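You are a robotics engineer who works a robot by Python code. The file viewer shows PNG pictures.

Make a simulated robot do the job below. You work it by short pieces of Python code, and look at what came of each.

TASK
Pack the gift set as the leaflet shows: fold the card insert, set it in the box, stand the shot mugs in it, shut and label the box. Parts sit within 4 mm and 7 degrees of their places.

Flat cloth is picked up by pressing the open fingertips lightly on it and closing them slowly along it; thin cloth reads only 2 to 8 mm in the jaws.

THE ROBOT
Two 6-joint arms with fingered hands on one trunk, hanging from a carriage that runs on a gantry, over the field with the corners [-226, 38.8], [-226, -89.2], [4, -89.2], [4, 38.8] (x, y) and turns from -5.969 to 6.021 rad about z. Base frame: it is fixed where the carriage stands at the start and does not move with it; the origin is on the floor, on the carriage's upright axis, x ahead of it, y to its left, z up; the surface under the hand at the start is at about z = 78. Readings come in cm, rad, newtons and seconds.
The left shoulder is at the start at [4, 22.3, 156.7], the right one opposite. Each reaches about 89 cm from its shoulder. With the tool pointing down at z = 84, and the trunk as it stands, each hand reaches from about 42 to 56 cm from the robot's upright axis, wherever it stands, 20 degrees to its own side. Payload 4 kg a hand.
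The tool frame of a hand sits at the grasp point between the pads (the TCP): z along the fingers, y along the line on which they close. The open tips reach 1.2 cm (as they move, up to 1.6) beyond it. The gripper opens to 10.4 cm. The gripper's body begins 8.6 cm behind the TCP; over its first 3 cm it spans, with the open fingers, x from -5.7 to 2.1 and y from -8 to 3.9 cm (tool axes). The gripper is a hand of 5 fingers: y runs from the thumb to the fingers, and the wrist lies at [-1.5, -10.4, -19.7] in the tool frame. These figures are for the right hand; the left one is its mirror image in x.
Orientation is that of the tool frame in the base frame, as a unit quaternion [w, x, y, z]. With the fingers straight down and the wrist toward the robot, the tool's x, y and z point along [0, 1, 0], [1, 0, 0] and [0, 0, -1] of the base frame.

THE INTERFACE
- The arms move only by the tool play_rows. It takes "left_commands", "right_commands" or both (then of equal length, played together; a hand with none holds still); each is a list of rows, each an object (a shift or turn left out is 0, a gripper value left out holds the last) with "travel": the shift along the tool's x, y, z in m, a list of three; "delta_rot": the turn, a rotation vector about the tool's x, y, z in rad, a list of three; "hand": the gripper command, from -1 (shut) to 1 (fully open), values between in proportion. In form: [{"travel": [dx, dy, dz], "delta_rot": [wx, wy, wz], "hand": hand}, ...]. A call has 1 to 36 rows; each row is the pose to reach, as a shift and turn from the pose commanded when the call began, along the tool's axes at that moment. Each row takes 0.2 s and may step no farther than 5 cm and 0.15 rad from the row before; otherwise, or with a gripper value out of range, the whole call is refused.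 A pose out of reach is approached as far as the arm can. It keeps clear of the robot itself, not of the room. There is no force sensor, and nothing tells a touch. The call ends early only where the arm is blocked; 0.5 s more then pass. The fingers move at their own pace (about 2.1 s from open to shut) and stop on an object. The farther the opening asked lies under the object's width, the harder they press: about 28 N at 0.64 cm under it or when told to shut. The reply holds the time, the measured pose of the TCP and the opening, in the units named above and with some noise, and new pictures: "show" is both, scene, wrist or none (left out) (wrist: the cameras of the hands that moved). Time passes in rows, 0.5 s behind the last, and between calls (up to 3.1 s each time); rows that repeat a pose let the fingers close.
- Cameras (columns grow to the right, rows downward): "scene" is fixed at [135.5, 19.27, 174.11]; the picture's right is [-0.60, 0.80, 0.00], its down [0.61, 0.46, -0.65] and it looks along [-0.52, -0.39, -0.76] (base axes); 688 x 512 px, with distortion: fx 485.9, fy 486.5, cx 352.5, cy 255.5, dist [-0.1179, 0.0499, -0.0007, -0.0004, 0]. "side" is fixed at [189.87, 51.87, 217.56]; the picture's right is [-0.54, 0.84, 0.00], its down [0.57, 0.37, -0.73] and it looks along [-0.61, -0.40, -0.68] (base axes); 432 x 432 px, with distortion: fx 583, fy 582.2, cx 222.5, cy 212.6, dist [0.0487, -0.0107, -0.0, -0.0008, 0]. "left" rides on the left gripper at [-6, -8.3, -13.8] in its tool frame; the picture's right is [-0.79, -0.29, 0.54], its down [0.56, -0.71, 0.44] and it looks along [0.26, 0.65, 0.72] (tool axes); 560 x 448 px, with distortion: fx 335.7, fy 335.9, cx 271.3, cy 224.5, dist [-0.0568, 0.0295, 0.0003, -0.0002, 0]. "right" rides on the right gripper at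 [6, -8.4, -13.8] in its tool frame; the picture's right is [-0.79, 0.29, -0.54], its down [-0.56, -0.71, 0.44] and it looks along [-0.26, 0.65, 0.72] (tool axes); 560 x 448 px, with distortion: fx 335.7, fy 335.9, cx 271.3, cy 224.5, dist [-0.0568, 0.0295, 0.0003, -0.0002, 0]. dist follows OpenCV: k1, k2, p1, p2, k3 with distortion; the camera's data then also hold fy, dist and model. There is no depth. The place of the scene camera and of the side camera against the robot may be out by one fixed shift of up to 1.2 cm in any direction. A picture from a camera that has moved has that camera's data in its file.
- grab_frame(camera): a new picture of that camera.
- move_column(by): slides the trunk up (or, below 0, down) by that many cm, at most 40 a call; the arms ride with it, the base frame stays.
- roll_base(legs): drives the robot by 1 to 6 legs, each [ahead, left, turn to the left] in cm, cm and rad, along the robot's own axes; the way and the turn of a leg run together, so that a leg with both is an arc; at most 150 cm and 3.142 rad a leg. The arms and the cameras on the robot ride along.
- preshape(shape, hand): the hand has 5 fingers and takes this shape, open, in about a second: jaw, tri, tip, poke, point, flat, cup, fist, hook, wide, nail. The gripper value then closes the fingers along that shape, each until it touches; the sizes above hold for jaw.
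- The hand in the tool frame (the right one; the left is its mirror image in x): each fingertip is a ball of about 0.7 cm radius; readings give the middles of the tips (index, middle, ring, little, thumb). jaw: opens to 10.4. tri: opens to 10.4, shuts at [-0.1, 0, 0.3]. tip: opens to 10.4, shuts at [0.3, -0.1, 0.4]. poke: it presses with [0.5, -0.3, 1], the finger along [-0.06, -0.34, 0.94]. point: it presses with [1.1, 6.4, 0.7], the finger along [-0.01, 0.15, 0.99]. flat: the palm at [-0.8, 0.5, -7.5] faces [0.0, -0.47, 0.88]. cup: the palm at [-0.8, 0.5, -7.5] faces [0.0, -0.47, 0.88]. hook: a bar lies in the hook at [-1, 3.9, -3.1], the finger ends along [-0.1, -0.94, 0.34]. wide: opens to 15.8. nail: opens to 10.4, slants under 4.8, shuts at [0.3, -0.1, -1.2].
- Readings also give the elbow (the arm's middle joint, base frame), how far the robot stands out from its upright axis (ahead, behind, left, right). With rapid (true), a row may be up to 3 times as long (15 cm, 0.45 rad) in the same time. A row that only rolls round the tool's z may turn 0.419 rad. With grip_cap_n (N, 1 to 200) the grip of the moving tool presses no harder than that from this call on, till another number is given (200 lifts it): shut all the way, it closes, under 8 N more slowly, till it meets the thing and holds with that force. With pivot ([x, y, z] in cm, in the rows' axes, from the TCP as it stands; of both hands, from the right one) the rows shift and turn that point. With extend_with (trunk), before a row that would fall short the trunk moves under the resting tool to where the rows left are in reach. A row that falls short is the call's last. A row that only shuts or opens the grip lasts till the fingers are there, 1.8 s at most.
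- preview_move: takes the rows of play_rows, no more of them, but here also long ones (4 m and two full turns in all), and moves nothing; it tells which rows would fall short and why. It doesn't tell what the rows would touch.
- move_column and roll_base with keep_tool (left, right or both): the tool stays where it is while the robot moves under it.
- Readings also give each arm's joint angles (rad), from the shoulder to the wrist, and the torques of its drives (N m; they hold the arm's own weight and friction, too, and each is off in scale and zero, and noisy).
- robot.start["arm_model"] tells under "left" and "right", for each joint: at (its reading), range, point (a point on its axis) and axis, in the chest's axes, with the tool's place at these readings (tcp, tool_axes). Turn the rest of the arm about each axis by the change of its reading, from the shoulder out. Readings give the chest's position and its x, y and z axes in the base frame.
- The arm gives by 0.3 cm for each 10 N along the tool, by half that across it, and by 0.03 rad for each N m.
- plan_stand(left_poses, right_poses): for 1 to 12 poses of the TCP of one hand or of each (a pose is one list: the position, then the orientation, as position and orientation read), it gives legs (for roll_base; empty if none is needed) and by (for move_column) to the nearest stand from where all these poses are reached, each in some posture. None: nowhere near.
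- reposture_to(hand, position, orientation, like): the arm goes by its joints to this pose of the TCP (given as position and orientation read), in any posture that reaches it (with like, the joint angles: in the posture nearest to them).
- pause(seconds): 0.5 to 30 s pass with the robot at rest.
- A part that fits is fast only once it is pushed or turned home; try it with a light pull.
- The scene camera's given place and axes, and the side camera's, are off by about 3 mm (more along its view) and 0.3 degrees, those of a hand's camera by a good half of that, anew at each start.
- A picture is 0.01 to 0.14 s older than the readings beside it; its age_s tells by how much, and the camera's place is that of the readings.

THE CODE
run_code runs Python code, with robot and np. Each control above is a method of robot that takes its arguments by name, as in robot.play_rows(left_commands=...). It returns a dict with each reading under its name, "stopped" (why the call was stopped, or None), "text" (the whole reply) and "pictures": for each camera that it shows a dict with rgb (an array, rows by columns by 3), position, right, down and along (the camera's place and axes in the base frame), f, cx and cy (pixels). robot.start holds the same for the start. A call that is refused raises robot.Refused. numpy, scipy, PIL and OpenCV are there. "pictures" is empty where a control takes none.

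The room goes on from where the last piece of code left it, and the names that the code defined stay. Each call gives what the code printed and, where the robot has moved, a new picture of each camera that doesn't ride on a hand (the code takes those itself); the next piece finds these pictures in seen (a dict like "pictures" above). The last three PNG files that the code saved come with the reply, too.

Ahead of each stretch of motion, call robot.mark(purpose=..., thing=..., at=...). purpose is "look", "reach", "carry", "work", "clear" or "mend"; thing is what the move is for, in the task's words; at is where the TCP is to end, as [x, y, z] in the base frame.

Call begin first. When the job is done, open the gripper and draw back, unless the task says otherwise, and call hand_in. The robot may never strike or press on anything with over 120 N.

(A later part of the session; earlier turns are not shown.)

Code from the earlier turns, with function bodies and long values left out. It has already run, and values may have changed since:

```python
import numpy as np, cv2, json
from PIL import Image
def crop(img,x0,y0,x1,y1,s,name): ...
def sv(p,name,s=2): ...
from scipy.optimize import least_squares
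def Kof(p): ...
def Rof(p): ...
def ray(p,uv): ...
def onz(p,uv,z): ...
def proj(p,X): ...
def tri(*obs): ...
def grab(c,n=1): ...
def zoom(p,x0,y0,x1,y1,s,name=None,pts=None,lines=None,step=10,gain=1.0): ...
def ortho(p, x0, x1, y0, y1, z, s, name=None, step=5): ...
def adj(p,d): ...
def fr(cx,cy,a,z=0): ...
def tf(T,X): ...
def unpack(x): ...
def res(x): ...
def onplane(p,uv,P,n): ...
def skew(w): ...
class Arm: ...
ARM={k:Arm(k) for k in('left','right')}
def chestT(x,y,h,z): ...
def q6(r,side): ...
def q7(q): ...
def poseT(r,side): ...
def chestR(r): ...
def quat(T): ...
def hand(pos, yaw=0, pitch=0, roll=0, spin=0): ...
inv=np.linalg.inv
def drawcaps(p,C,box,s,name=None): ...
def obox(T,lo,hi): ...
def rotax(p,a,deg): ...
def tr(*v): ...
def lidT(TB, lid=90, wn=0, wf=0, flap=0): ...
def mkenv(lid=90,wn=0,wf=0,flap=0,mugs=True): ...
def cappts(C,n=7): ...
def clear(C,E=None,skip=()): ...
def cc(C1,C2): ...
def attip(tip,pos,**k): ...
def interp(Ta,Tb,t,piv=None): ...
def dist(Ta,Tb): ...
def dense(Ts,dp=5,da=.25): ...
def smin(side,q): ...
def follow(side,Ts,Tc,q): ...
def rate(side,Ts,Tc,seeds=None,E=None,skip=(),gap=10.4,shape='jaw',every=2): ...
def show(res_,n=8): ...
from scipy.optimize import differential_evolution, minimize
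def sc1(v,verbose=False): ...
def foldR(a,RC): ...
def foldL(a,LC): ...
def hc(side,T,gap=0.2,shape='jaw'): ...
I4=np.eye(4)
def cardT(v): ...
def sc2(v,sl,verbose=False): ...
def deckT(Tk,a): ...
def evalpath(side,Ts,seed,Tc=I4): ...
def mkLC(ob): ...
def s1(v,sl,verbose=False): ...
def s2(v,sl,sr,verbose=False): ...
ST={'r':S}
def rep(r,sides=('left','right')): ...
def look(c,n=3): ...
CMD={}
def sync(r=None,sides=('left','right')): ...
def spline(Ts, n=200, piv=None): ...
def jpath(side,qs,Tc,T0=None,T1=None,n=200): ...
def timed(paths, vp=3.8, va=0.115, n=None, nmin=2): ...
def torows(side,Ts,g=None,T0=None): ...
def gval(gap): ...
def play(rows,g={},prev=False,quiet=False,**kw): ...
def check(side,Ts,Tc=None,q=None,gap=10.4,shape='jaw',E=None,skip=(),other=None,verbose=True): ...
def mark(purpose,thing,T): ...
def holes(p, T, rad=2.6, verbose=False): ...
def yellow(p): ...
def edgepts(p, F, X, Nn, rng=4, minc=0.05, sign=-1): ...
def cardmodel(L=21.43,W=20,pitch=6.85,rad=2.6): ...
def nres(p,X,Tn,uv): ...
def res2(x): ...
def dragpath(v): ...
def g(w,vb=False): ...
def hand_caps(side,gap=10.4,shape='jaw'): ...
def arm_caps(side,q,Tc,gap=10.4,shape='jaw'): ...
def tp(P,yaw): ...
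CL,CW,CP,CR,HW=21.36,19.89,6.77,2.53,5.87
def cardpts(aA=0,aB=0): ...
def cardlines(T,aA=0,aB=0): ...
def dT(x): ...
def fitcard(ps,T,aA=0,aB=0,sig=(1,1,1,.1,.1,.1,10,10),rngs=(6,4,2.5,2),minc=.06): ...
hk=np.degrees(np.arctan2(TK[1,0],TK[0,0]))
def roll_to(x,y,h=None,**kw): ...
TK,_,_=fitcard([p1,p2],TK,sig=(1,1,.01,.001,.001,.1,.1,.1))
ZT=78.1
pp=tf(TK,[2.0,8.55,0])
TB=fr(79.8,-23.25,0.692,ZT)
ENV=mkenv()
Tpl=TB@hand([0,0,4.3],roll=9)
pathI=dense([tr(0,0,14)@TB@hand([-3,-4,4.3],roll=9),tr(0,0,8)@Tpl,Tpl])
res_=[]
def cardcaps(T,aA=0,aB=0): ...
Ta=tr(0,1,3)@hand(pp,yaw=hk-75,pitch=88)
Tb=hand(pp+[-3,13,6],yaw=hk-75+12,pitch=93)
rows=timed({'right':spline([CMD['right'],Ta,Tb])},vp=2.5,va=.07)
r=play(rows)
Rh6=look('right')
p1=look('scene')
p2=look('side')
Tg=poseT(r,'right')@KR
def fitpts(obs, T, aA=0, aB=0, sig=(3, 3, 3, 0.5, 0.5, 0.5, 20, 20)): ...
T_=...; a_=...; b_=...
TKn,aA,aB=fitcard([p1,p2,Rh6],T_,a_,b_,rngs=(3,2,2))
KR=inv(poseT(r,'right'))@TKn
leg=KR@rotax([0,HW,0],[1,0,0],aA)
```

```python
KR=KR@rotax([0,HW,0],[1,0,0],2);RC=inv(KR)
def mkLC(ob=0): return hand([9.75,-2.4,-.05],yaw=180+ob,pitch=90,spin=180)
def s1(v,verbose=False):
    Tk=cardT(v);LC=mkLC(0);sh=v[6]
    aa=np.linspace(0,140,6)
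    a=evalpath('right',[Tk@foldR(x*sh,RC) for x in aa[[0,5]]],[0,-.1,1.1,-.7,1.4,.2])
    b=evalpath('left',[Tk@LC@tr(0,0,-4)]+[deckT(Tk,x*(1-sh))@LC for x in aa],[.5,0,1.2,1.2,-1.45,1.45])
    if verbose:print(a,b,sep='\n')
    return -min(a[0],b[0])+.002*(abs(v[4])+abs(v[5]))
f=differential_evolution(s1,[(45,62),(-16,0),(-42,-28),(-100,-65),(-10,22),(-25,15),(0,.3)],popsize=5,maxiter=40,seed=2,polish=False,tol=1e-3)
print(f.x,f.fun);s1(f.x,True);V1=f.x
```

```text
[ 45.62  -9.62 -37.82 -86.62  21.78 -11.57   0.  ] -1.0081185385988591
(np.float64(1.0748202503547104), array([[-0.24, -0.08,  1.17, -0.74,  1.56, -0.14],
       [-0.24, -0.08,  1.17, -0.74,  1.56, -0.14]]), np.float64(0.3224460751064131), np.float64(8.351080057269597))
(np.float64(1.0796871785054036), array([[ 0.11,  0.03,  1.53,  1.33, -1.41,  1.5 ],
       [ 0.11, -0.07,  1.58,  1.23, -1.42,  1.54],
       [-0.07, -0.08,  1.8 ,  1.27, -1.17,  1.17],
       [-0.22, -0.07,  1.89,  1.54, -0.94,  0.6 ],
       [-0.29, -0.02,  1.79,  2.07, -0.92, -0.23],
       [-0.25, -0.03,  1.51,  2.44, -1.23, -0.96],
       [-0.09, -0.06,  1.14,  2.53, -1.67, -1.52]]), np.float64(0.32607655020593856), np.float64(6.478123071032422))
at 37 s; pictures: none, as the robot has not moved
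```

```python
V1=np.array([47,-9.6,-37,-86,20,-11.5]);Tk1=cardT(V1);LC=mkLC()
qR,e=ARM['right'].ik(Tk1@RC,[-.24,-.08,1.17,-.74,1.56,-.14]);qL,e2=ARM['left'].ik(Tk1@LC@tr(0,0,-9),[.11,.03,1.53,1.33,-1.41,1.5]);print(qR,e,qL,e2)
q=qL
for a in(0,40,80,110,140):
    q,e=ARM['left'].ik(deckT(Tk1,a)@LC,q);print(a,q,cc(arm_caps('left',q,I4,.2),arm_caps('right',qR,I4,.2)),cc(cardcaps(deckT(Tk1,a),a)[:4],[c for c in arm_caps('right',qR,I4,.2)]))
r=ST['r'];Tc=chestR(r);Tup=tr(0,0,38)@Tc
print('up',[clear(cardcaps(tr(0,0,dz)@TKn))[0] for dz in(0,8,16,24)],[clear(arm_caps('right',q6(r,'right'),tr(0,0,dz)@Tc,.2))[0] for dz in(0,8,16,24)])
for t in np.linspace(0,1,9):
    ql=q6(r,'left')*(1-t)+qL*t;qr=q6(r,'right')*(1-t)+qR*t;Tl=Tup@ARM['left'].fk(ql);Tr_=Tup@ARM['right'].fk(qr);K_=Tr_@KR
    print('%.2f'%t,'L',Tl[:3,3],'R',Tr_[:3,3],'n',K_[:3,2],cc(cardcaps(K_)+arm_caps('right',qr,Tup,.2),arm_caps('left',qL,Tup,6)),clear(cardcaps(K_)+arm_caps('right',qr,Tup,.2))[0])
```

```text
[-0.2  -0.08  1.16 -0.72  1.56 -0.1 ] 1.485854906310493e-05 [ 0.14  0.15  1.49  1.42 -1.41  1.48] 0.00310962027214893
0 [ 0.14 -0.08  1.6   1.18 -1.43  1.59] (9.0, 'f3', 'f0') (1.7, 'card', 'f2')
40 [-0.11 -0.1   1.89  1.27 -1.07  1.02] (8.8, 'f3', 'f0') (1.7, 'card', 'f2')
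80 [-0.28 -0.05  1.87  1.89 -0.87 -0.03] (8.1, 'f2', 'f0') (1.7, 'card', 'f2')
110 [-0.25 -0.03  1.6   2.38 -1.14 -0.89] (7.2, 'f2', 'f0') (1.7, 'card', 'f2')
140 [-0.1  -0.05  1.21  2.51 -1.6  -1.49] (6.0, 'th', 'f0') (1.7, 'card', 'f2')
up [(2.5, 'card', 'table'), (5.4, 'card', 'wingF2'), (4.9, 'card', 'wingF2'), (9.5, 'card', 'wingF2')] [(4.5, 'elbow', 'table'), (7.8, 'elbow', 'table'), (13.9, 'elbow', 'table'), (17.8, 'wristA', 'blue')]
0.00 L [38.19 82.82 87.76] R [ 91.4   16.32 122.13] n [-0.   -0.2   0.98] (35.0, 'upper', 'upper') (16.9, 'card', 'flap')
0.12 L [38.12 89.69 90.66] R [ 91.62  20.58 108.16] n [ 0.5  -0.05  0.87] (35.0, 'upper', 'upper') (11.2, 'card', 'wingF2')
0.25 L [37.78 93.76 95.61] R [86.97 27.02 95.24] n [0.8  0.21 0.57] (35.0, 'upper', 'upper') (13.0, 'card', 'wingF2')
0.38 L [ 37.08  94.25 100.92] R [78.4  35.   85.64] n [0.8  0.53 0.28] (35.0, 'upper', 'upper') (16.7, 'card', 'table')
0.50 L [ 35.77  91.69 104.91] R [67.5  43.49 80.74] n [0.56 0.81 0.18] (35.0, 'upper', 'upper') (25.3, 'elbow', 'green')
0.62 L [ 33.69  87.49 106.68] R [56.04 51.31 81.  ] n [0.21 0.92 0.33] (35.0, 'upper', 'upper') (25.3, 'elbow', 'table')
0.75 L [ 30.85  83.03 106.18] R [45.64 57.14 85.9 ] n [-0.09  0.78  0.61] (23.2, 'card', 'f2') (25.9, 'elbow', 'table')
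0.88 L [ 27.33  79.11 103.73] R [37.48 59.78 94.01] n [-0.28  0.43  0.86] (12.2, 'card', 'f2') (27.2, 'elbow', 'table')
1.00 L [22.82 75.91 99.73] R [ 32.    58.48 103.12] n [-0.39 -0.01  0.92] (7.7, 'card', 'f1') (29.1, 'elbow', 'table')
at 37 s; pictures: none, as the robot has not moved
```

```python
Tfold=chestT(3.9,-14,np.radians(25),142.7)
mark('carry','card insert',Tfold@Tk1@RC)
r=rep(robot.move_column(by=38));sync()
def repost(side,T,q):
    r=robot.reposture_to(hand=side,position=[float(x) for x in T[:3,3]],orientation=quat(T),like=q7(q));rep(r,[side]);sync(r,[side]);return r
Tc=chestR(r)
mark('reach','card insert',Tfold@Tk1@LC)
try: r=repost('left',Tc@Tk1@LC@tr(0,0,-9),qL)
except robot.Refused as e: print('refused',e)
```

```text
t 42.1 stopped None base [3.71, 31.28, 1.004] chest [3.81, 31.0, 142.83]
left [38.2, 82.93, 87.8] [-0.001, 0.282, 0.96, 0.0] gap 10.37 q [ 0.54 -0.28  0.86  2.75  0.79 -2.88]
right [91.48, 16.28, 122.26] [0.62, 0.591, 0.356, 0.374] gap 0.01 q [-0.05  0.9   0.92 -1.43 -1.42  2.31]
t 47.2 stopped None base [3.71, 31.28, 1.004] chest [3.84, 30.99, 142.86]
left [22.79, 75.8, 99.78] [-0.486, 0.243, -0.521, 0.658] gap 10.37 q [ 0.14  0.14  1.49  1.41 -1.41  1.48]
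at 47 s; pictures: scene, side
```

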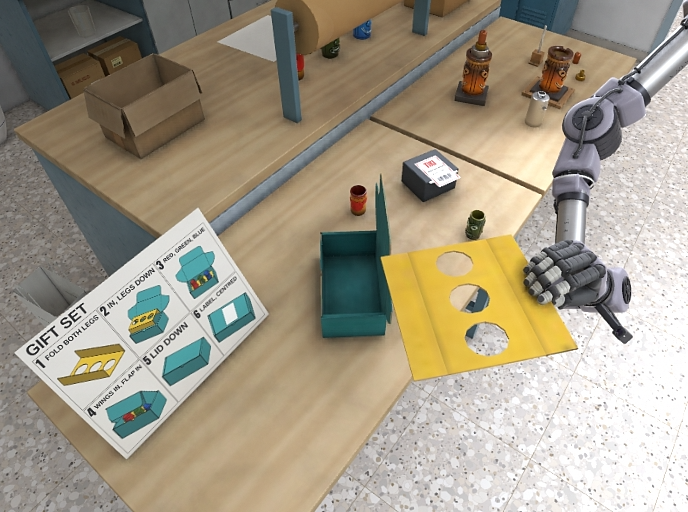

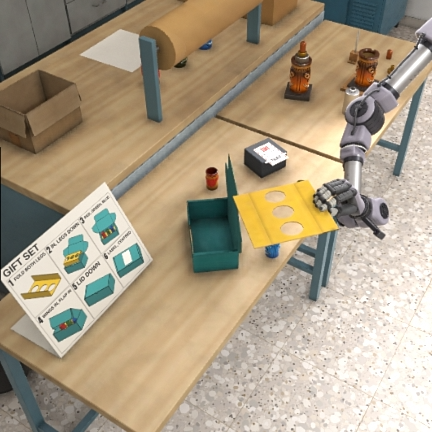

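```python
mark('carry','card insert',Tfold@Tk1@RC)
try:
    r=repost('right',Tc@Tk1@RC,qR);print(r['right_fingertips'])
    sv(grab('left'),'a.png',1.5)
except robot.Refused as e: print('refused',e)
```

```text
refused it found no way there; nothing moved
at 47 s; pictures: scene, side
```

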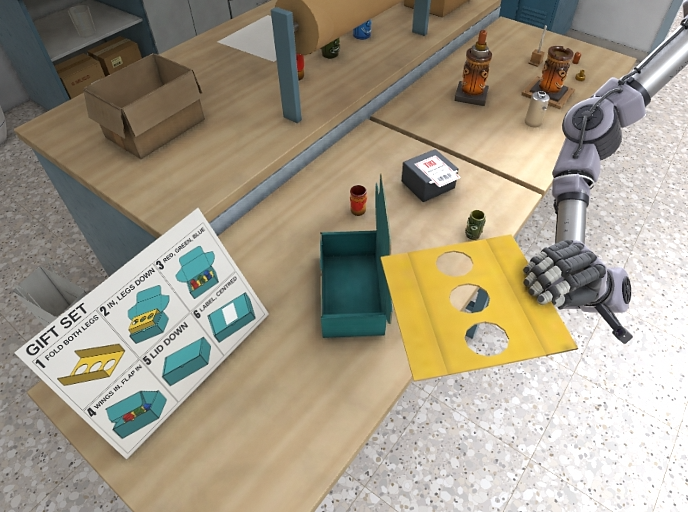

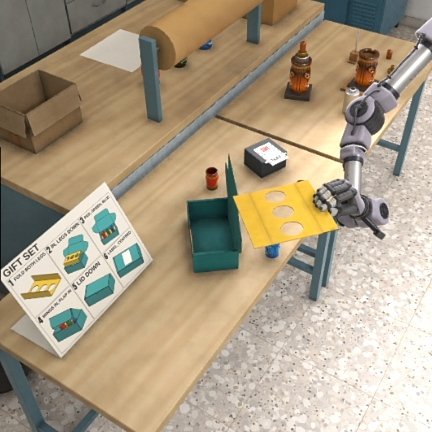

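```python
r=ST['r'];q0=q6(r,'right');best=[]
for q1 in(-.2,0,.2):
 for q2 in(.3,.45,.6):
  for q3 in(1.1,1.35,1.6):
   for q5 in(-1.4,-1.1):
    qv=np.array([q1,q2,q3,q5,.45,.9]);P=np.array([(Tc@ARM['right'].fk(q0*(1-t)+qv*t))[:3,3] for t in np.linspace(0,1,11)])
    P2=np.array([(Tc@ARM['right'].fk(qv*(1-t)+qR*t))[:3,3] for t in np.linspace(0,1,6)])
    sink=min(P[0,2],P[-1,2])-P[:,2].min();u=(P[-1]-P[0])/np.linalg.norm(P[-1]-P[0]);dev=np.linalg.norm(np.cross(P-P[0],u),axis=1).max()
    if sink<3 and dev<15:best.append((np.linalg.norm(np.diff(np.r_[P,P2],axis=0),axis=1).sum(),sink,dev,qv,P[-1]))
best.sort(key=lambda b:b[0])
for b in best[:4]:print(b)
qv=best[0][3]
path=jpath('right',[q0,qv],Tc,n=8)+jpath('right',[qv,qR],Tc,n=8)
for T in path:print(T[:3,3],(T@KR)[:3,2],cc(cardcaps(T@KR),arm_caps('left',qL,Tc)),clear(cardcaps(T@KR))[0])
```

```text
(np.float64(92.59619340408612), np.float64(0.572663635255438), np.float64(12.287208500513753), array([-0.2 ,  0.6 ,  1.6 , -1.4 ,  0.45,  0.9 ]), array([ 59.65,  55.64, 101.73]))
(np.float64(92.62900663214647), np.float64(2.6473054438599206), np.float64(13.607590337592846), array([-0.2 ,  0.6 ,  1.6 , -1.1 ,  0.45,  0.9 ]), array([ 59.92,  56.03, 104.39]))
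(np.float64(93.64320451685124), np.float64(1.795618507228184), np.float64(13.573128968561349), array([-0.2 ,  0.45,  1.6 , -1.4 ,  0.45,  0.9 ]), array([ 55.5 ,  57.98, 100.41]))
(np.float64(96.25522536519071), np.float64(0.4538235957924144), np.float64(12.183553672126108), array([-0.2 ,  0.6 ,  1.35, -1.1 ,  0.45,  0.9 ]), array([64.63, 50.01, 94.14]))
[ 91.44  16.34 122.12] [-0.   -0.2   0.98] (90.3, 'card', 'f2') (16.9, 'card', 'flap')
[ 92.35  22.27 116.6 ] [ 0.29 -0.05  0.95] (86.5, 'card', 'f1') (19.9, 'card', 'flap')
[ 91.12  28.9  111.4 ] [0.5  0.17 0.85] (79.1, 'card', 'f1') (22.5, 'card', 'wingF2')
[ 87.8   35.72 107.  ] [0.57 0.43 0.7 ] (70.3, 'card', 'f1') (28.5, 'card', 'wingF2')
[ 82.62  42.22 103.71] [0.49 0.68 0.55] (60.8, 'card', 'f1') (37.2, 'card', 'wingF2')
[ 75.93  47.95 101.72] [0.27 0.87 0.41] (51.2, 'card', 'f1') (47.3, 'card', 'table')
[ 68.12  52.53 101.09] [-0.04  0.95  0.32] (42.2, 'card', 'f1') (56.3, 'card', 'table')
[ 59.65  55.64 101.73] [-0.38  0.89  0.27] (34.3, 'card', 'f1') (57.4, 'card', 'table')
[ 59.65  55.64 101.73] [-0.38  0.89  0.27] (34.3, 'card', 'f1') (57.4, 'card', 'table')
[55.12 56.33 98.71] [-0.45  0.83  0.33] (30.0, 'card', 'f2') (56.9, 'card', 'table')
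[50.27 57.18 97.02] [-0.51  0.74  0.43] (25.4, 'card', 'f2') (57.2, 'card', 'table')
[45.48 58.05 96.63] [-0.54  0.63  0.56] (20.6, 'card', 'f2') (58.1, 'card', 'table')
[41.09 58.77 97.36] [-0.54  0.49  0.69] (14.9, 'card', 'f1') (59.4, 'card', 'table')
[37.33 59.18 98.94] [-0.5   0.33  0.8 ] (9.2, 'card', 'f1') (60.9, 'card', 'table')
[ 34.32  59.13 101.01] [-0.45  0.15  0.88] (6.2, 'card', 'f0') (60.6, 'card', 'table')
[ 32.04  58.52 103.21] [-0.39 -0.01  0.92] (8.9, 'card', 'f1') (58.6, 'card', 'table')
at 47 s; pictures: none, as the robot has not moved
```

```python
try:
    r=repost('right',Tc@ARM['right'].fk(qv),qv);print(r['right_fingertips'])
    assert q6(r,'right')[4]>0.2
    rows=timed({'right':jpath('right',[q6(r,'right'),qR],chestR(r),CMD['right'],chestR(r)@Tk1@RC)},va=.12)
    check('right',rows['right'],gap=.2)
    r=play(rows);print(r['right_fingertips'])
    Lh=look('left');Rh=look('right')
    a=zoom(Lh,0,0,560,448,1.3,lines=cardlines(poseT(r,'right')@KR),step=40);b=zoom(Rh,0,0,560,448,1.3,lines=cardlines(poseT(r,'right')@KR),step=40);Image.fromarray(np.hstack([a,b])).save('a.png')
except robot.Refused as e: print('refused',e)
```

```text
refused it found no way there; nothing moved
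at 47 s; pictures: scene, side
```

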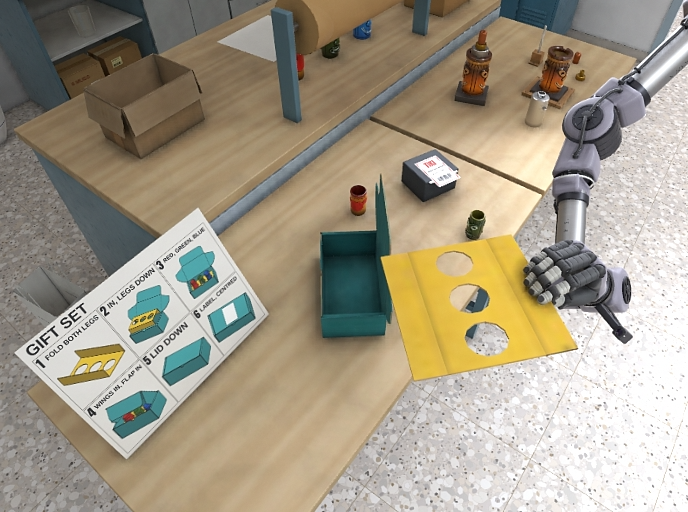

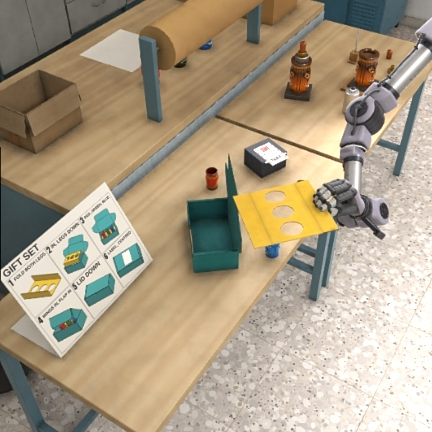

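```python
for q6v in(-.3,-.15,0,.15,.3):
    q=np.array([-.2,.6,1.5,-1.3,q6v,1.2]);print(q6v,np.linalg.det(ARM['right'].jac(q)[1])/1e6)
qa=np.array([-.2,.62,1.5,-1.25,-.35,1.45]);qb=np.array([-.22,.42,1.5,-1.2,.45,1.0])
rows=timed({'right':jpath('right',[q0,qa,qb,qR],Tc,CMD['right'],Tc@Tk1@RC)},vp=4.2,va=.13)
Q=check('right',rows['right'],gap=.2);print(Q)
print(min(cc(cardcaps(T@KR),arm_caps('left',qL,Tc)) for T in rows['right']),np.array([T[2,3] for T in rows['right']]))
_=play(rows,prev=True)
```

```text
-0.3 -67.34894187548086
-0.15 -27.284252313501167
0 13.392837807419003
0.15 53.76880873776642
0.3 92.9369032158752
right n 30 ikerr 0.02 margin 0.32 smin 0.1 maxstep 0.12 clear (26.1, 'wristA', 'blue', 0) other None qend [-0.2  -0.09  1.16 -0.72  1.56 -0.11]
[[-0.06  0.9   0.95 -1.42 -1.39  2.28]
 [-0.08  0.88  1.02 -1.4  -1.32  2.21]
 [-0.09  0.85  1.1  -1.38 -1.23  2.12]
 [-0.11  0.83  1.18 -1.36 -1.14  2.04]
 [-0.13  0.8   1.25 -1.34 -1.04  1.97]
 [-0.14  0.78  1.31 -1.33 -0.95  1.89]
 [-0.15  0.75  1.36 -1.31 -0.85  1.81]
 [-0.17  0.73  1.41 -1.3  -0.75  1.73]
 [-0.18  0.7   1.45 -1.28 -0.64  1.66]
 [-0.19  0.67  1.48 -1.27 -0.54  1.58]
 [-0.19  0.64  1.49 -1.26 -0.43  1.5 ]
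 [-0.2   0.61  1.5  -1.24 -0.31  1.43]
 [-0.2   0.58  1.5  -1.23 -0.2   1.35]
 [-0.21  0.55  1.5  -1.23 -0.08  1.29]
 [-0.21  0.53  1.5  -1.24  0.04  1.25]
 [-0.21  0.5   1.5  -1.23  0.16  1.18]
 [-0.22  0.47  1.5  -1.22  0.28  1.11]
 [-0.22  0.43  1.5  -1.21  0.4   1.04]
 [-0.22  0.4   1.5  -1.19  0.52  0.95]
 [-0.22  0.35  1.49 -1.17  0.64  0.86]
 [-0.22  0.31  1.47 -1.14  0.76  0.76]
 [-0.22  0.26  1.45 -1.11  0.88  0.66]
 [-0.22  0.21  1.42 -1.06  0.99  0.55]
 [-0.22  0.16  1.38 -1.01  1.11  0.44]
 [-0.22  0.11  1.34 -0.96  1.21  0.33]
 [-0.21  0.06  1.3  -0.9   1.31  0.22]
 [-0.21  0.01  1.25 -0.84  1.4   0.11]
 [-0.21 -0.03  1.21 -0.79  1.48  0.01]
 [-0.21 -0.07  1.17 -0.74  1.54 -0.07]
 [-0.2  -0.09  1.16 -0.72  1.56 -0.11]]
(5.0, 'card', 'f0') [121.54 119.84 117.92 116.09 114.37 112.74 111.19 109.68 108.16 106.58 104.85 102.91 101.12  99.61  98.37  97.42  96.77  96.45  96.46  96.58  96.84
  97.28  97.93  98.75  99.68 100.65 101.59 102.44 103.02 103.21]
PREVIEW every row is in reach
right fingertips at the last pose, as now bent (base frame): [[31.5, 59.3, 103.1], [32.9, 59.0, 103.9], [34.3, 58.2, 104.5], [35.6, 56.7, 105.0], [32.7, 59.1, 102.4]]
at 47 s; pictures: scene, side
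```

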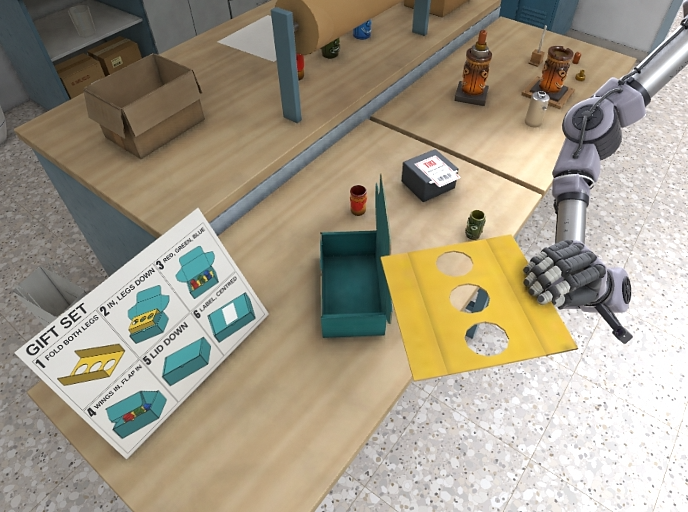

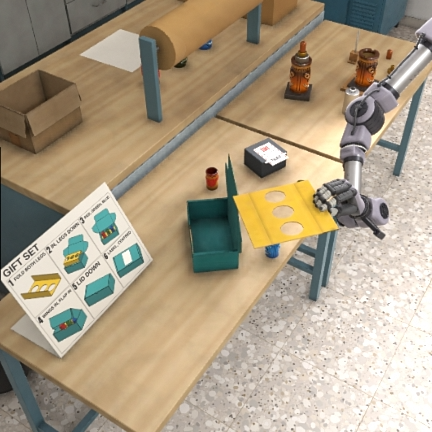

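```python
r=play(rows);print(r['right_fingertips'])
Lh=look('left');Rh=look('right')
def two(pa,pb,lines=None,name='a.png',s=1.3,pts=None):
    Image.fromarray(np.hstack([zoom(p,0,0,560,448,s,lines=lines,pts=pts,step=40) for p in(pa,pb)])).save(name)
two(Lh,Rh,cardlines(poseT(r,'right')@KR))
```

```text
t 53.7 stopped None base [3.71, 31.28, 1.004] chest [3.76, 30.95, 142.76]
right [32.36, 58.92, 102.83] [0.263, -0.15, 0.613, 0.73] gap 0.01 q [-0.19 -0.08  1.14 -0.72  1.55 -0.12]
right meas-cmd [ 0.32  0.4  -0.38] [-0.11 -0.44 -0.48]
[[0.64, 0.63, 0.45], [-1.02, 0.5, 0.43], [-2.61, 0.28, -0.15], [-4.31, 0.14, -1.21], [0.0, -0.67, 0.23]]
at 54 s; pictures: scene, side, a.png
```

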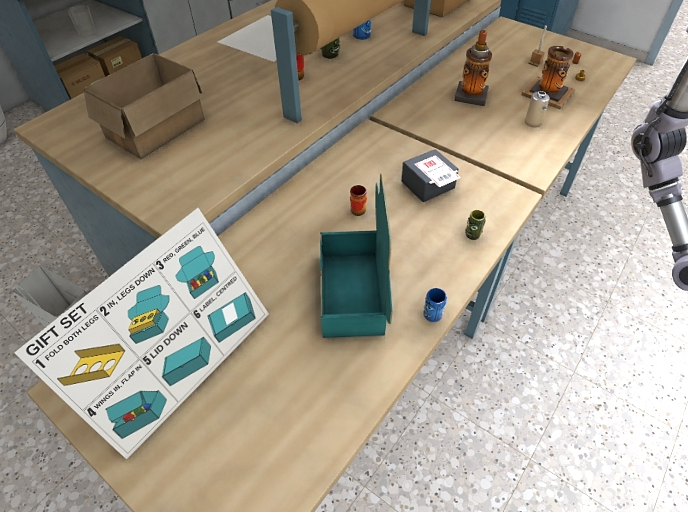

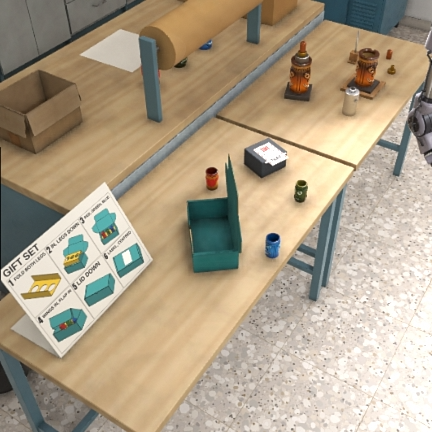

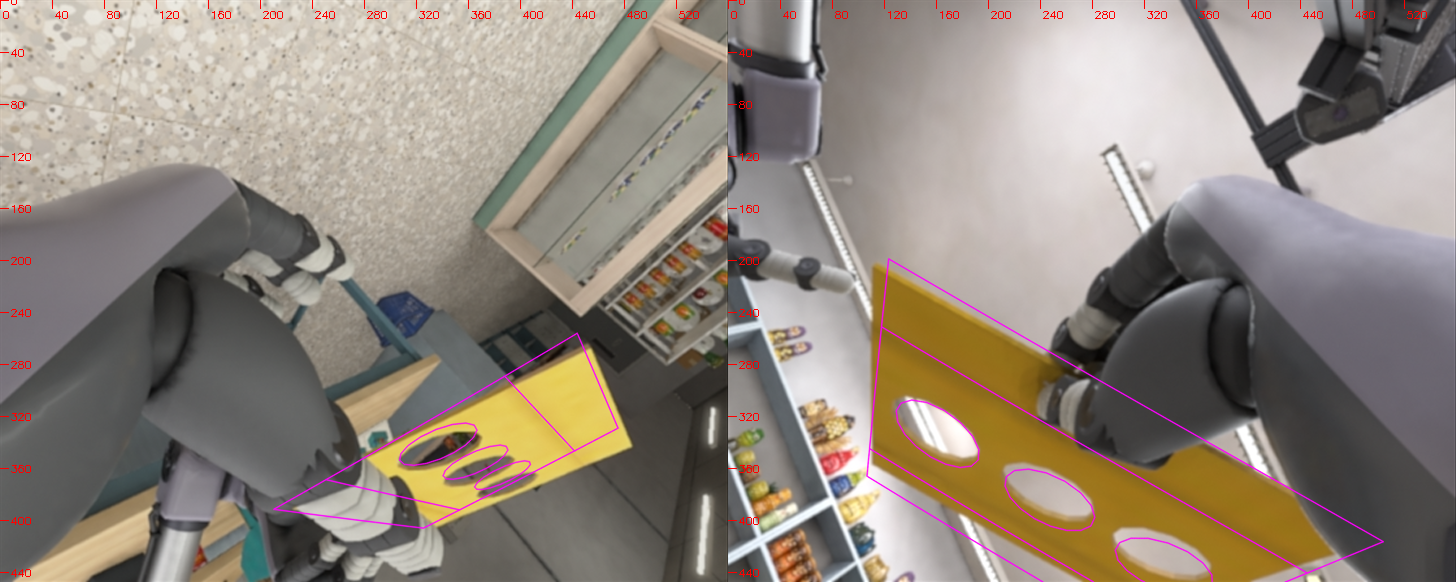

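```python
sync()
def basecheck(x,y,h,z=None,gaps=(10.4,10.4),shapes=('jaw','jaw'),extra=None,n=6):
    r=ST['r'];C=chestR(r);h0=np.arctan2(C[1,0],C[0,0]);out=[];z=C[2,3] if z is None else z
    st=[chestT(C[0,3]+(x-C[0,3])*t,C[1,3]+(y-C[1,3])*t,h0,C[2,3]) for t in np.linspace(0,1,n)]+[chestT(x,y,h0+(np.radians(h)-h0)*t,C[2,3]) for t in np.linspace(0,1,n)]+[chestT(x,y,np.radians(h),C[2,3]+(z-C[2,3])*t) for t in np.linspace(0,1,n)]
    for i,T in enumerate(st):
        for s,g_,sh in zip(('left','right'),gaps,shapes): out.append(clear(arm_caps(s,q6(r,s),T,g_,sh))[0]+(s,i))
        if extra is not None: out.append(clear([(tf(T@inv(C),a),tf(T@inv(C),b),rr,nn) for a,b,rr,nn in extra])[0]+('x',i))
    return sorted(out)[:3]
b=basecheck(3.85,-14,25,extra=cardcaps(CMD['right']@KR));print(b)
assert b[0][0]>3
r=roll_to(3.85,-14,25)
Lh=look('left');Rh=look('right');p1=look('scene');p2=look('side')
TKn,aA,aB=fitcard([p1,p2,Rh,Lh],poseT(r,'right')@KR,0,0,sig=(2,2,2,.2,.2,.2,2,2),rngs=(6,4,3,2))
KR=inv(poseT(r,'right'))@TKn
two(Lh,Rh,cardlines(TKn,aA,aB));zoom(p1,420,110,688,330,4,'b.png',lines=cardlines(TKn,aA,aB),step=20)
```

```text
[(-2.5, 'wristA', 'printer', 'right', 11), (-2.5, 'wristA', 'printer', 'right', 12), (-2.5, 'wristA', 'printer', 'right', 13)]
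Traceback (most recent call last):
  File "code48", line 11, in <module>
    assert b[0][0]>3
           ^^^^^^^^^
AssertionError
at 54 s; pictures: none, as the robot has not moved
```

```python
r=rep(robot.move_column(by=9));sync()
b=basecheck(3.85,-14,25,extra=cardcaps(CMD['right']@KR));print(b)
assert b[0][0]>3
r=roll_to(3.85,-14,25)
Lh=look('left');Rh=look('right');p1=look('scene');p2=look('side')
TKn,aA,aB=fitcard([p1,p2,Rh,Lh],poseT(r,'right')@KR,0,0,sig=(2,2,2,.2,.2,.2,2,2),rngs=(6,4,3,2))
KR=inv(poseT(r,'right'))@TKn
two(Lh,Rh,cardlines(TKn,aA,aB));zoom(p1,420,110,688,330,4,'b.png',lines=cardlines(TKn,aA,aB),step=20)
```

```text
t 55.4 stopped None base [3.71, 31.28, 1.004] chest [3.76, 30.87, 151.61]
left [22.88, 76.01, 108.79] [-0.486, 0.241, -0.521, 0.659] gap 10.37 q [ 0.14  0.14  1.5   1.41 -1.41  1.49]
right [32.28, 58.97, 111.69] [0.262, -0.15, 0.613, 0.73] gap 0.01 q [-0.19 -0.08  1.15 -0.72  1.55 -0.11]
[(6.4, 'wristA', 'printer', 'right', 11), (6.4, 'wristA', 'printer', 'right', 12), (6.4, 'wristA', 'printer', 'right', 13)]
t 59.8 stopped None base [3.51, -14.01, 0.433] chest [3.52, -14.33, 151.63]
left [43.74, 13.36, 108.73] [-0.282, 0.086, -0.568, 0.768] gap 10.37 q [ 0.14  0.14  1.5   1.41 -1.41  1.49]
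right [42.52, -5.98, 111.83] [0.456, 0.027, 0.631, 0.628] gap 0.01 q [-0.19 -0.08  1.15 -0.72  1.55 -0.11]
fit n [64, 71, 104, 72] rms 0.78 d [ 0.19 -0.31  0.41] [-3.33  1.86  0.39] legs [1.63 1.88]
at 60 s; pictures: scene, side, a.png, b.png
```

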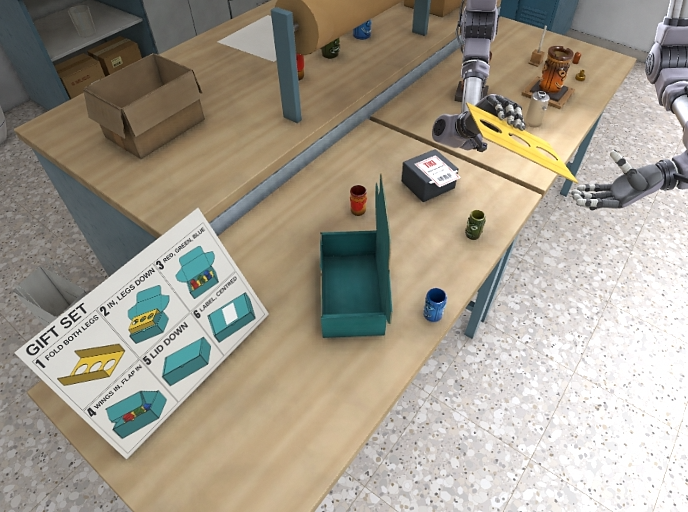

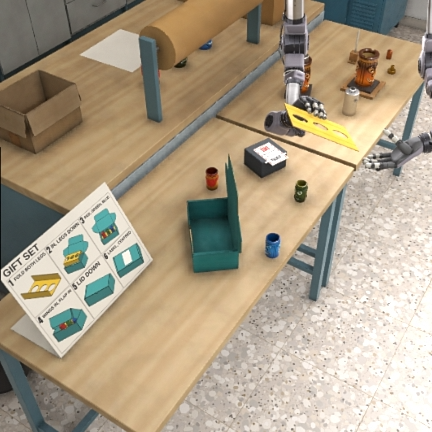

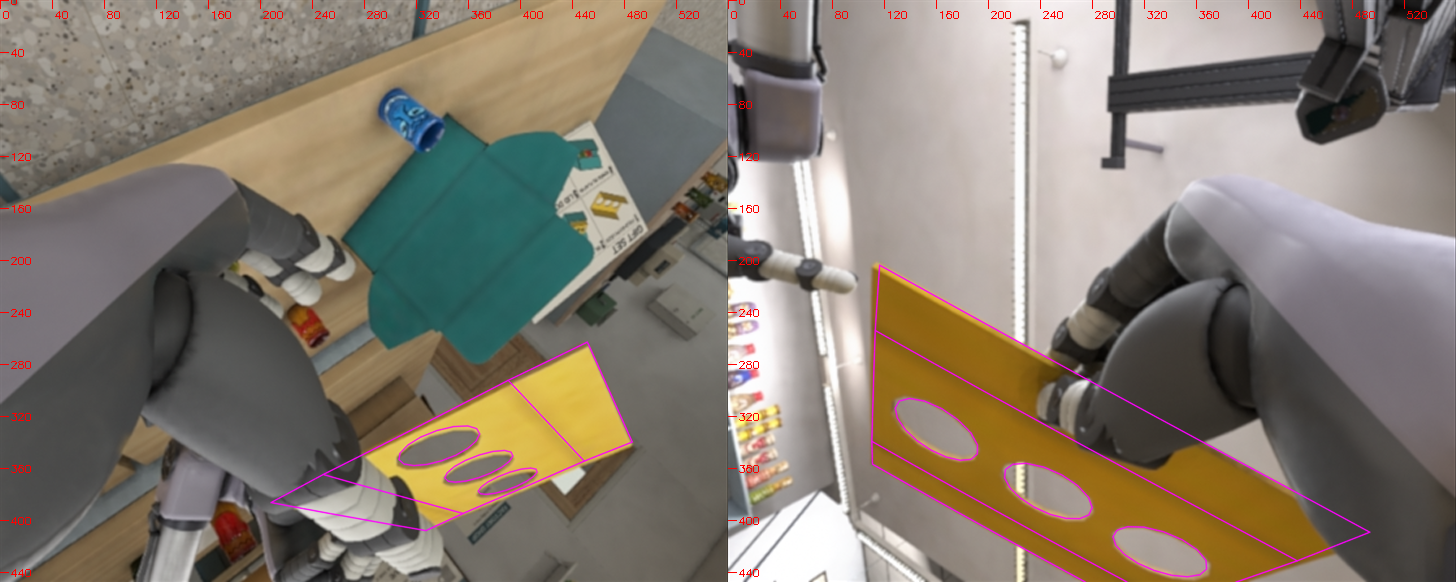

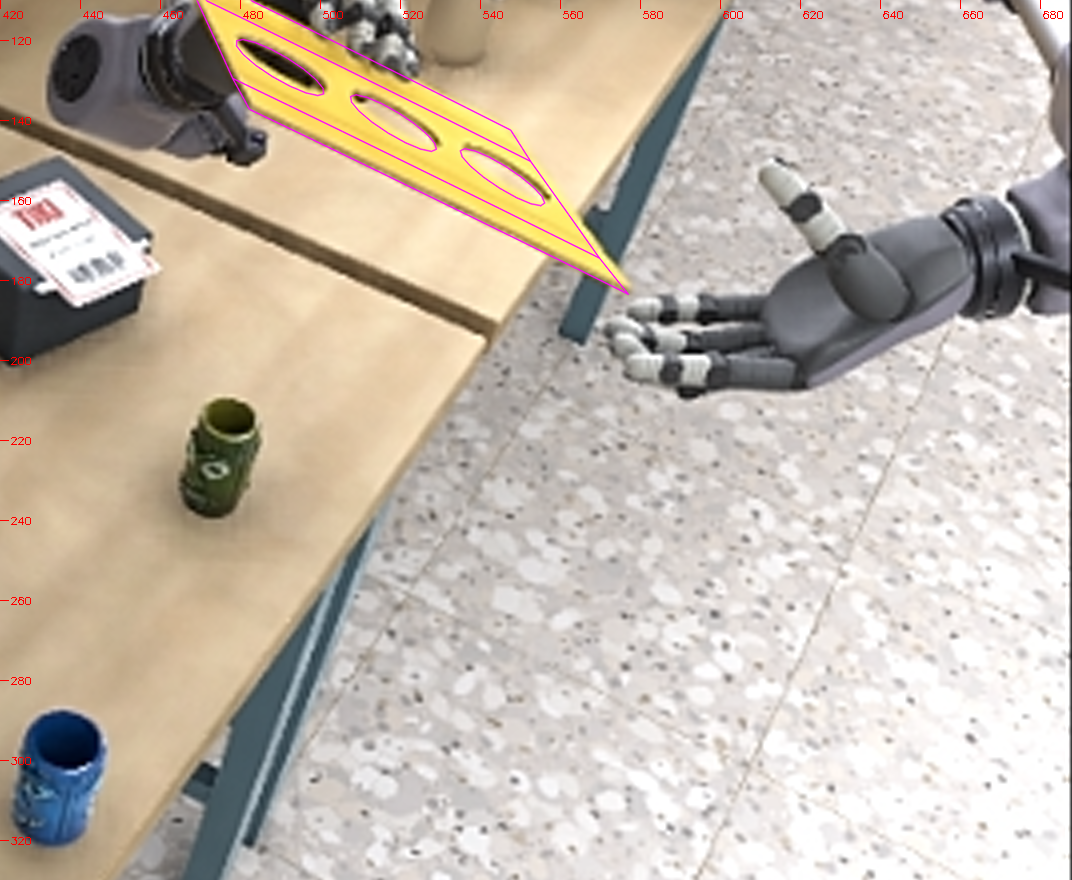

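```python
Llid=Lh
LC=mkLC()@rotax([0,0,0],[0,0,1],6)
print('finger-side normal in left tool',-inv(LC)[:3,2])
Tg=TKn@LC
rows=timed({'left':spline([CMD['left'],Tg@tr(0,0,-3),Tg])},vp=2.0);n=len(rows['left'])
check('left',rows['left'],gap=3,other=arm_caps('right',q6(r,'right'),chestR(r),.2))
mark('reach','card insert',Tg)
r=play(rows,g={'left':list(np.linspace(gval(9),gval(2.4),n))})
print(r['left_fingertips'])
Lh=look('left');Rh=look('right');p1=look('scene');p2=look('side')
TKn,aA,aB=fitcard([p1,p2,Rh,Lh],TKn,0,0,sig=(2,2,2,.2,.2,.2,2,2),rngs=(4,3,2))
tips=tf(poseT(r,'left'),r['left_fingertips']);print(tf(inv(TKn),tips))
two(Lh,Rh,cardlines(TKn,aA,aB),pts=tips)
```

```text
finger-side normal in left tool [0.1  0.99 0.  ]
left n 7 ikerr 0.01 margin 0.34 smin 8.1 maxstep 0.05 clear (23.3, 'f3', 'green', 6) other (9.8, 'f3', 'th', 6) qend [ 0.12 -0.06  1.57  1.25 -1.32  1.41]
t 61.6 stopped None base [3.51, -14.02, 0.433] chest [3.52, -14.34, 151.63]
left [48.33, 6.61, 111.73] [-0.346, 0.036, -0.557, 0.754] gap 2.71 q [ 0.12 -0.06  1.58  1.24 -1.32  1.42]
left meas-cmd [0.   0.05 0.07] [0.18 0.07 0.01]
[[-0.79, 1.94, 0.41], [1.04, 1.99, 0.41], [2.72, 1.96, 0.01], [4.79, 2.23, -1.23], [-0.02, -2.24, 0.29]]
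fit n [60, 74, 98, 93] rms 0.90 d [0.02 0.04 0.  ] [-0.65  0.26 -0.06] legs [3.7  0.22]
[[ 9.36 -3.44 -1.83]
 [ 9.36 -1.62 -2.05]
 [ 9.76  0.05 -2.17]
 [11.    2.09 -2.62]
 [ 9.44 -2.28  2.26]]
at 62 s; pictures: scene, side, a.png
```

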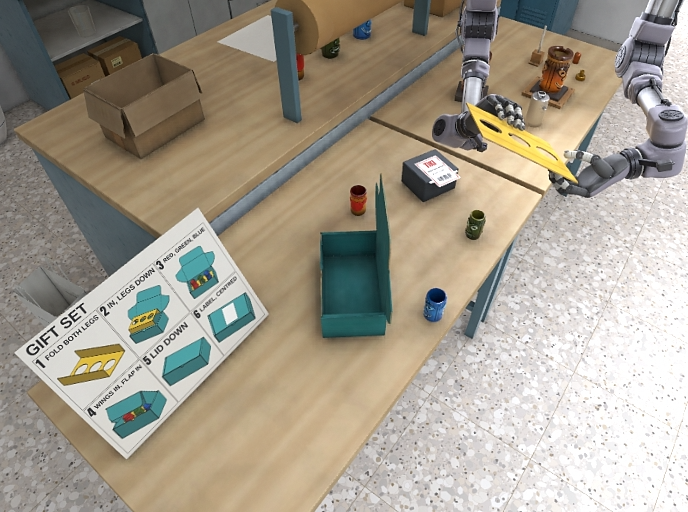

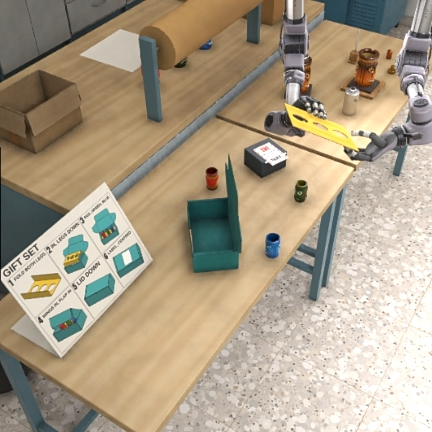

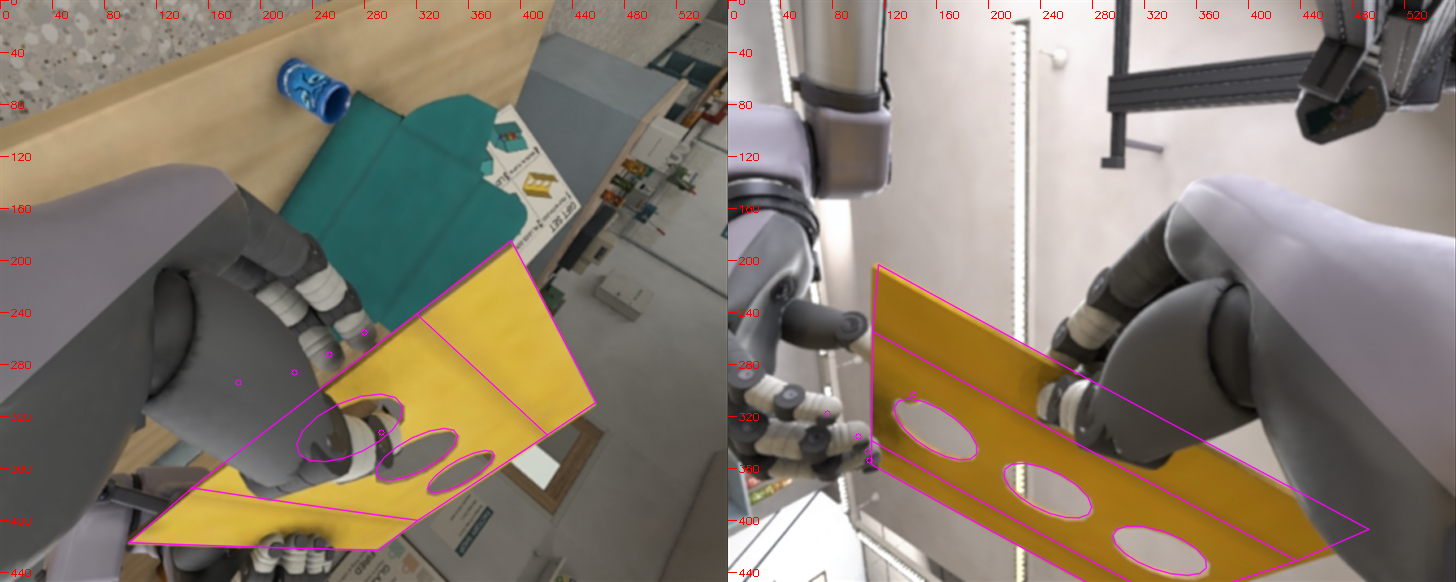

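```python
r=play({'left':[CMD['left']]},g={'left':-1},quiet=True);print(r['left_fingertips'],r['right_fingertips'])
def allcams(): return [look('scene'),look('side'),look('right'),look('left')]
ps=allcams()
TKn,aA,aB=fitcard(ps,TKn,0,0,sig=(2,2,2,.2,.2,.2,3,2),rngs=(4,3,2))
TK0=TKn;KL=inv(CMD['left'])@TK0;L0=CMD['left'].copy()
def leftat(a,TK0=TK0): return deckT(TK0,a)@inv(KL)
rows=timed({'left':[leftat(a) for a in np.linspace(0,60,60)]},va=.1)
check('left',rows['left'],gap=.2)
mark('work','card insert',leftat(130))
r=play(rows);print(r['left_fingertips'],r['right_fingertips'],sep='\n');print(r['right_position'],r['right_orientation'])
ps=allcams()
two(ps[3],ps[2],cardlines(poseT(r,'left')@KL,60,0))
```

```text
[[-0.55, 0.53, 0.39], [0.98, 0.36, 0.3], [2.58, 0.22, 0.11], [4.33, 0.12, -1.34], [0.07, -0.65, 0.2]] [[0.64, 0.63, 0.45], [-1.02, 0.5, 0.43], [-2.61, 0.34, 0.01], [-4.31, 0.14, -1.21], [0.0, -0.67, 0.23]]
fit n [61, 66, 97, 104] rms 0.96 d [-0.03 -0.01  0.06] [ 0.08 -0.18  0.18] legs [2.58 0.98]
left n 13 ikerr 0.01 margin 0.34 smin 5.9 maxstep 0.14 clear (24.0, 'f3', 'green', 0) other None qend [-0.19 -0.04  1.82  1.77 -0.87  0.25]
t 66.4 stopped None base [3.51, -14.02, 0.433] chest [3.52, -14.33, 151.63]
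left [42.2, 5.96, 117.28] [0.68, 0.243, 0.5, -0.478] gap 0.01 q [-0.19 -0.04  1.82  1.77 -0.86  0.25]
left meas-cmd [0.09 0.2  0.15] [-0.15 -0.03  0.46]
[[-0.59, 0.72, 0.47], [0.98, 0.36, 0.3], [2.59, -0.01, 0.01], [4.33, 0.12, -1.34], [-0.12, -0.59, 0.17]]
[[0.58, 0.35, 0.3], [-1.06, 0.38, 0.27], [-2.59, 0.26, -0.07], [-4.31, 0.14, -1.21], [-0.18, -1.04, 0.32]]
[42.53, -6.23, 111.72] [0.455, 0.025, 0.628, 0.631]
at 66 s; pictures: scene, side, a.png
```

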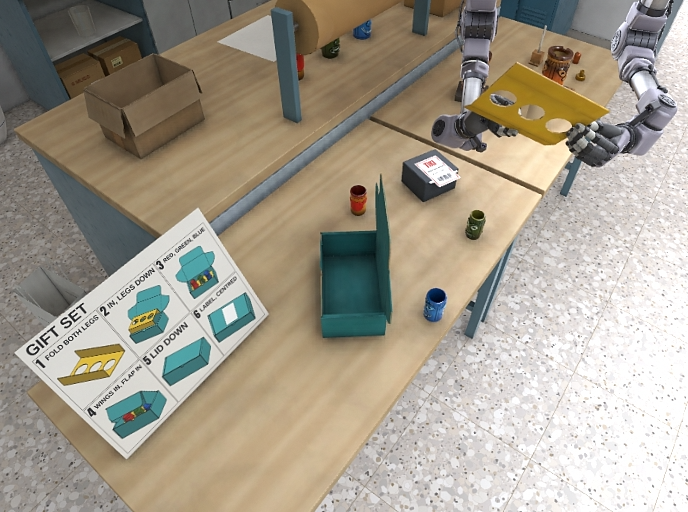

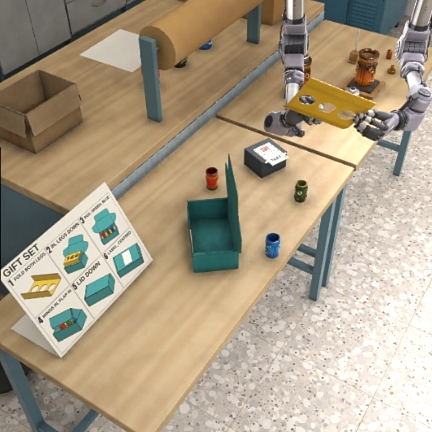

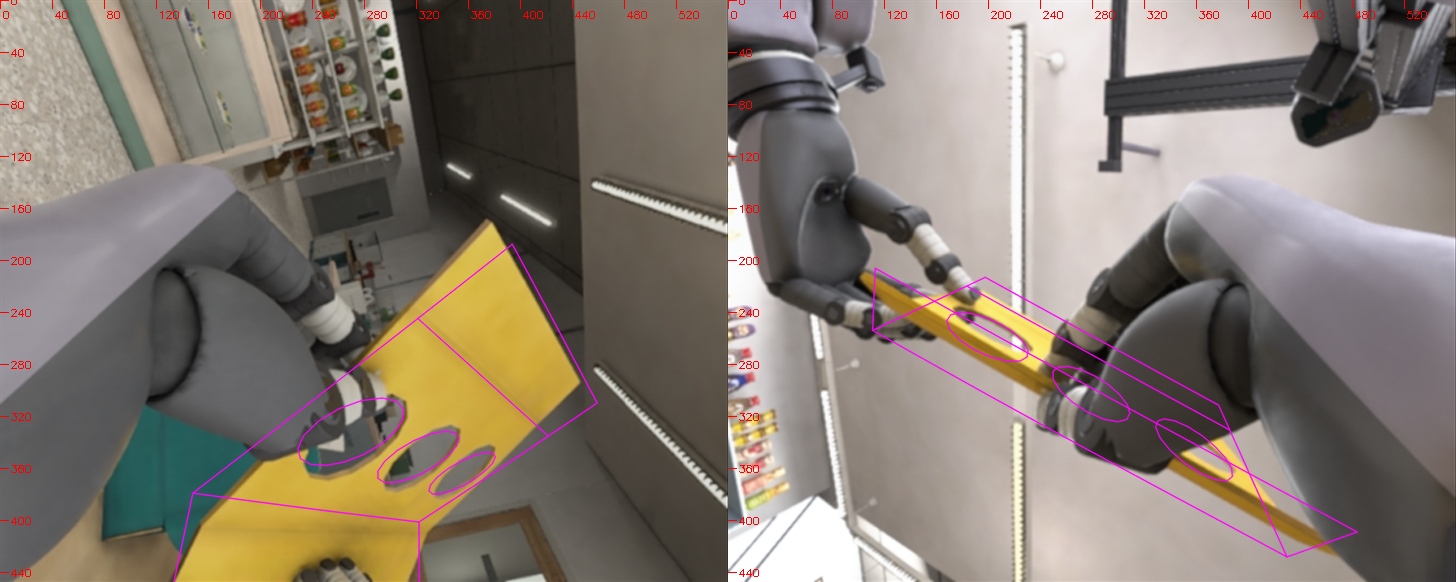

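```python
zoom(ps[0],450,50,640,180,6,'a.png',step=20);zoom(ps[3],100,150,480,448,3,'b.png',step=20);zoom(ps[2],60,170,500,448,2.6,'c.png',step=20)
```

```text
at 66 s; pictures: a.png, b.png, c.png
```

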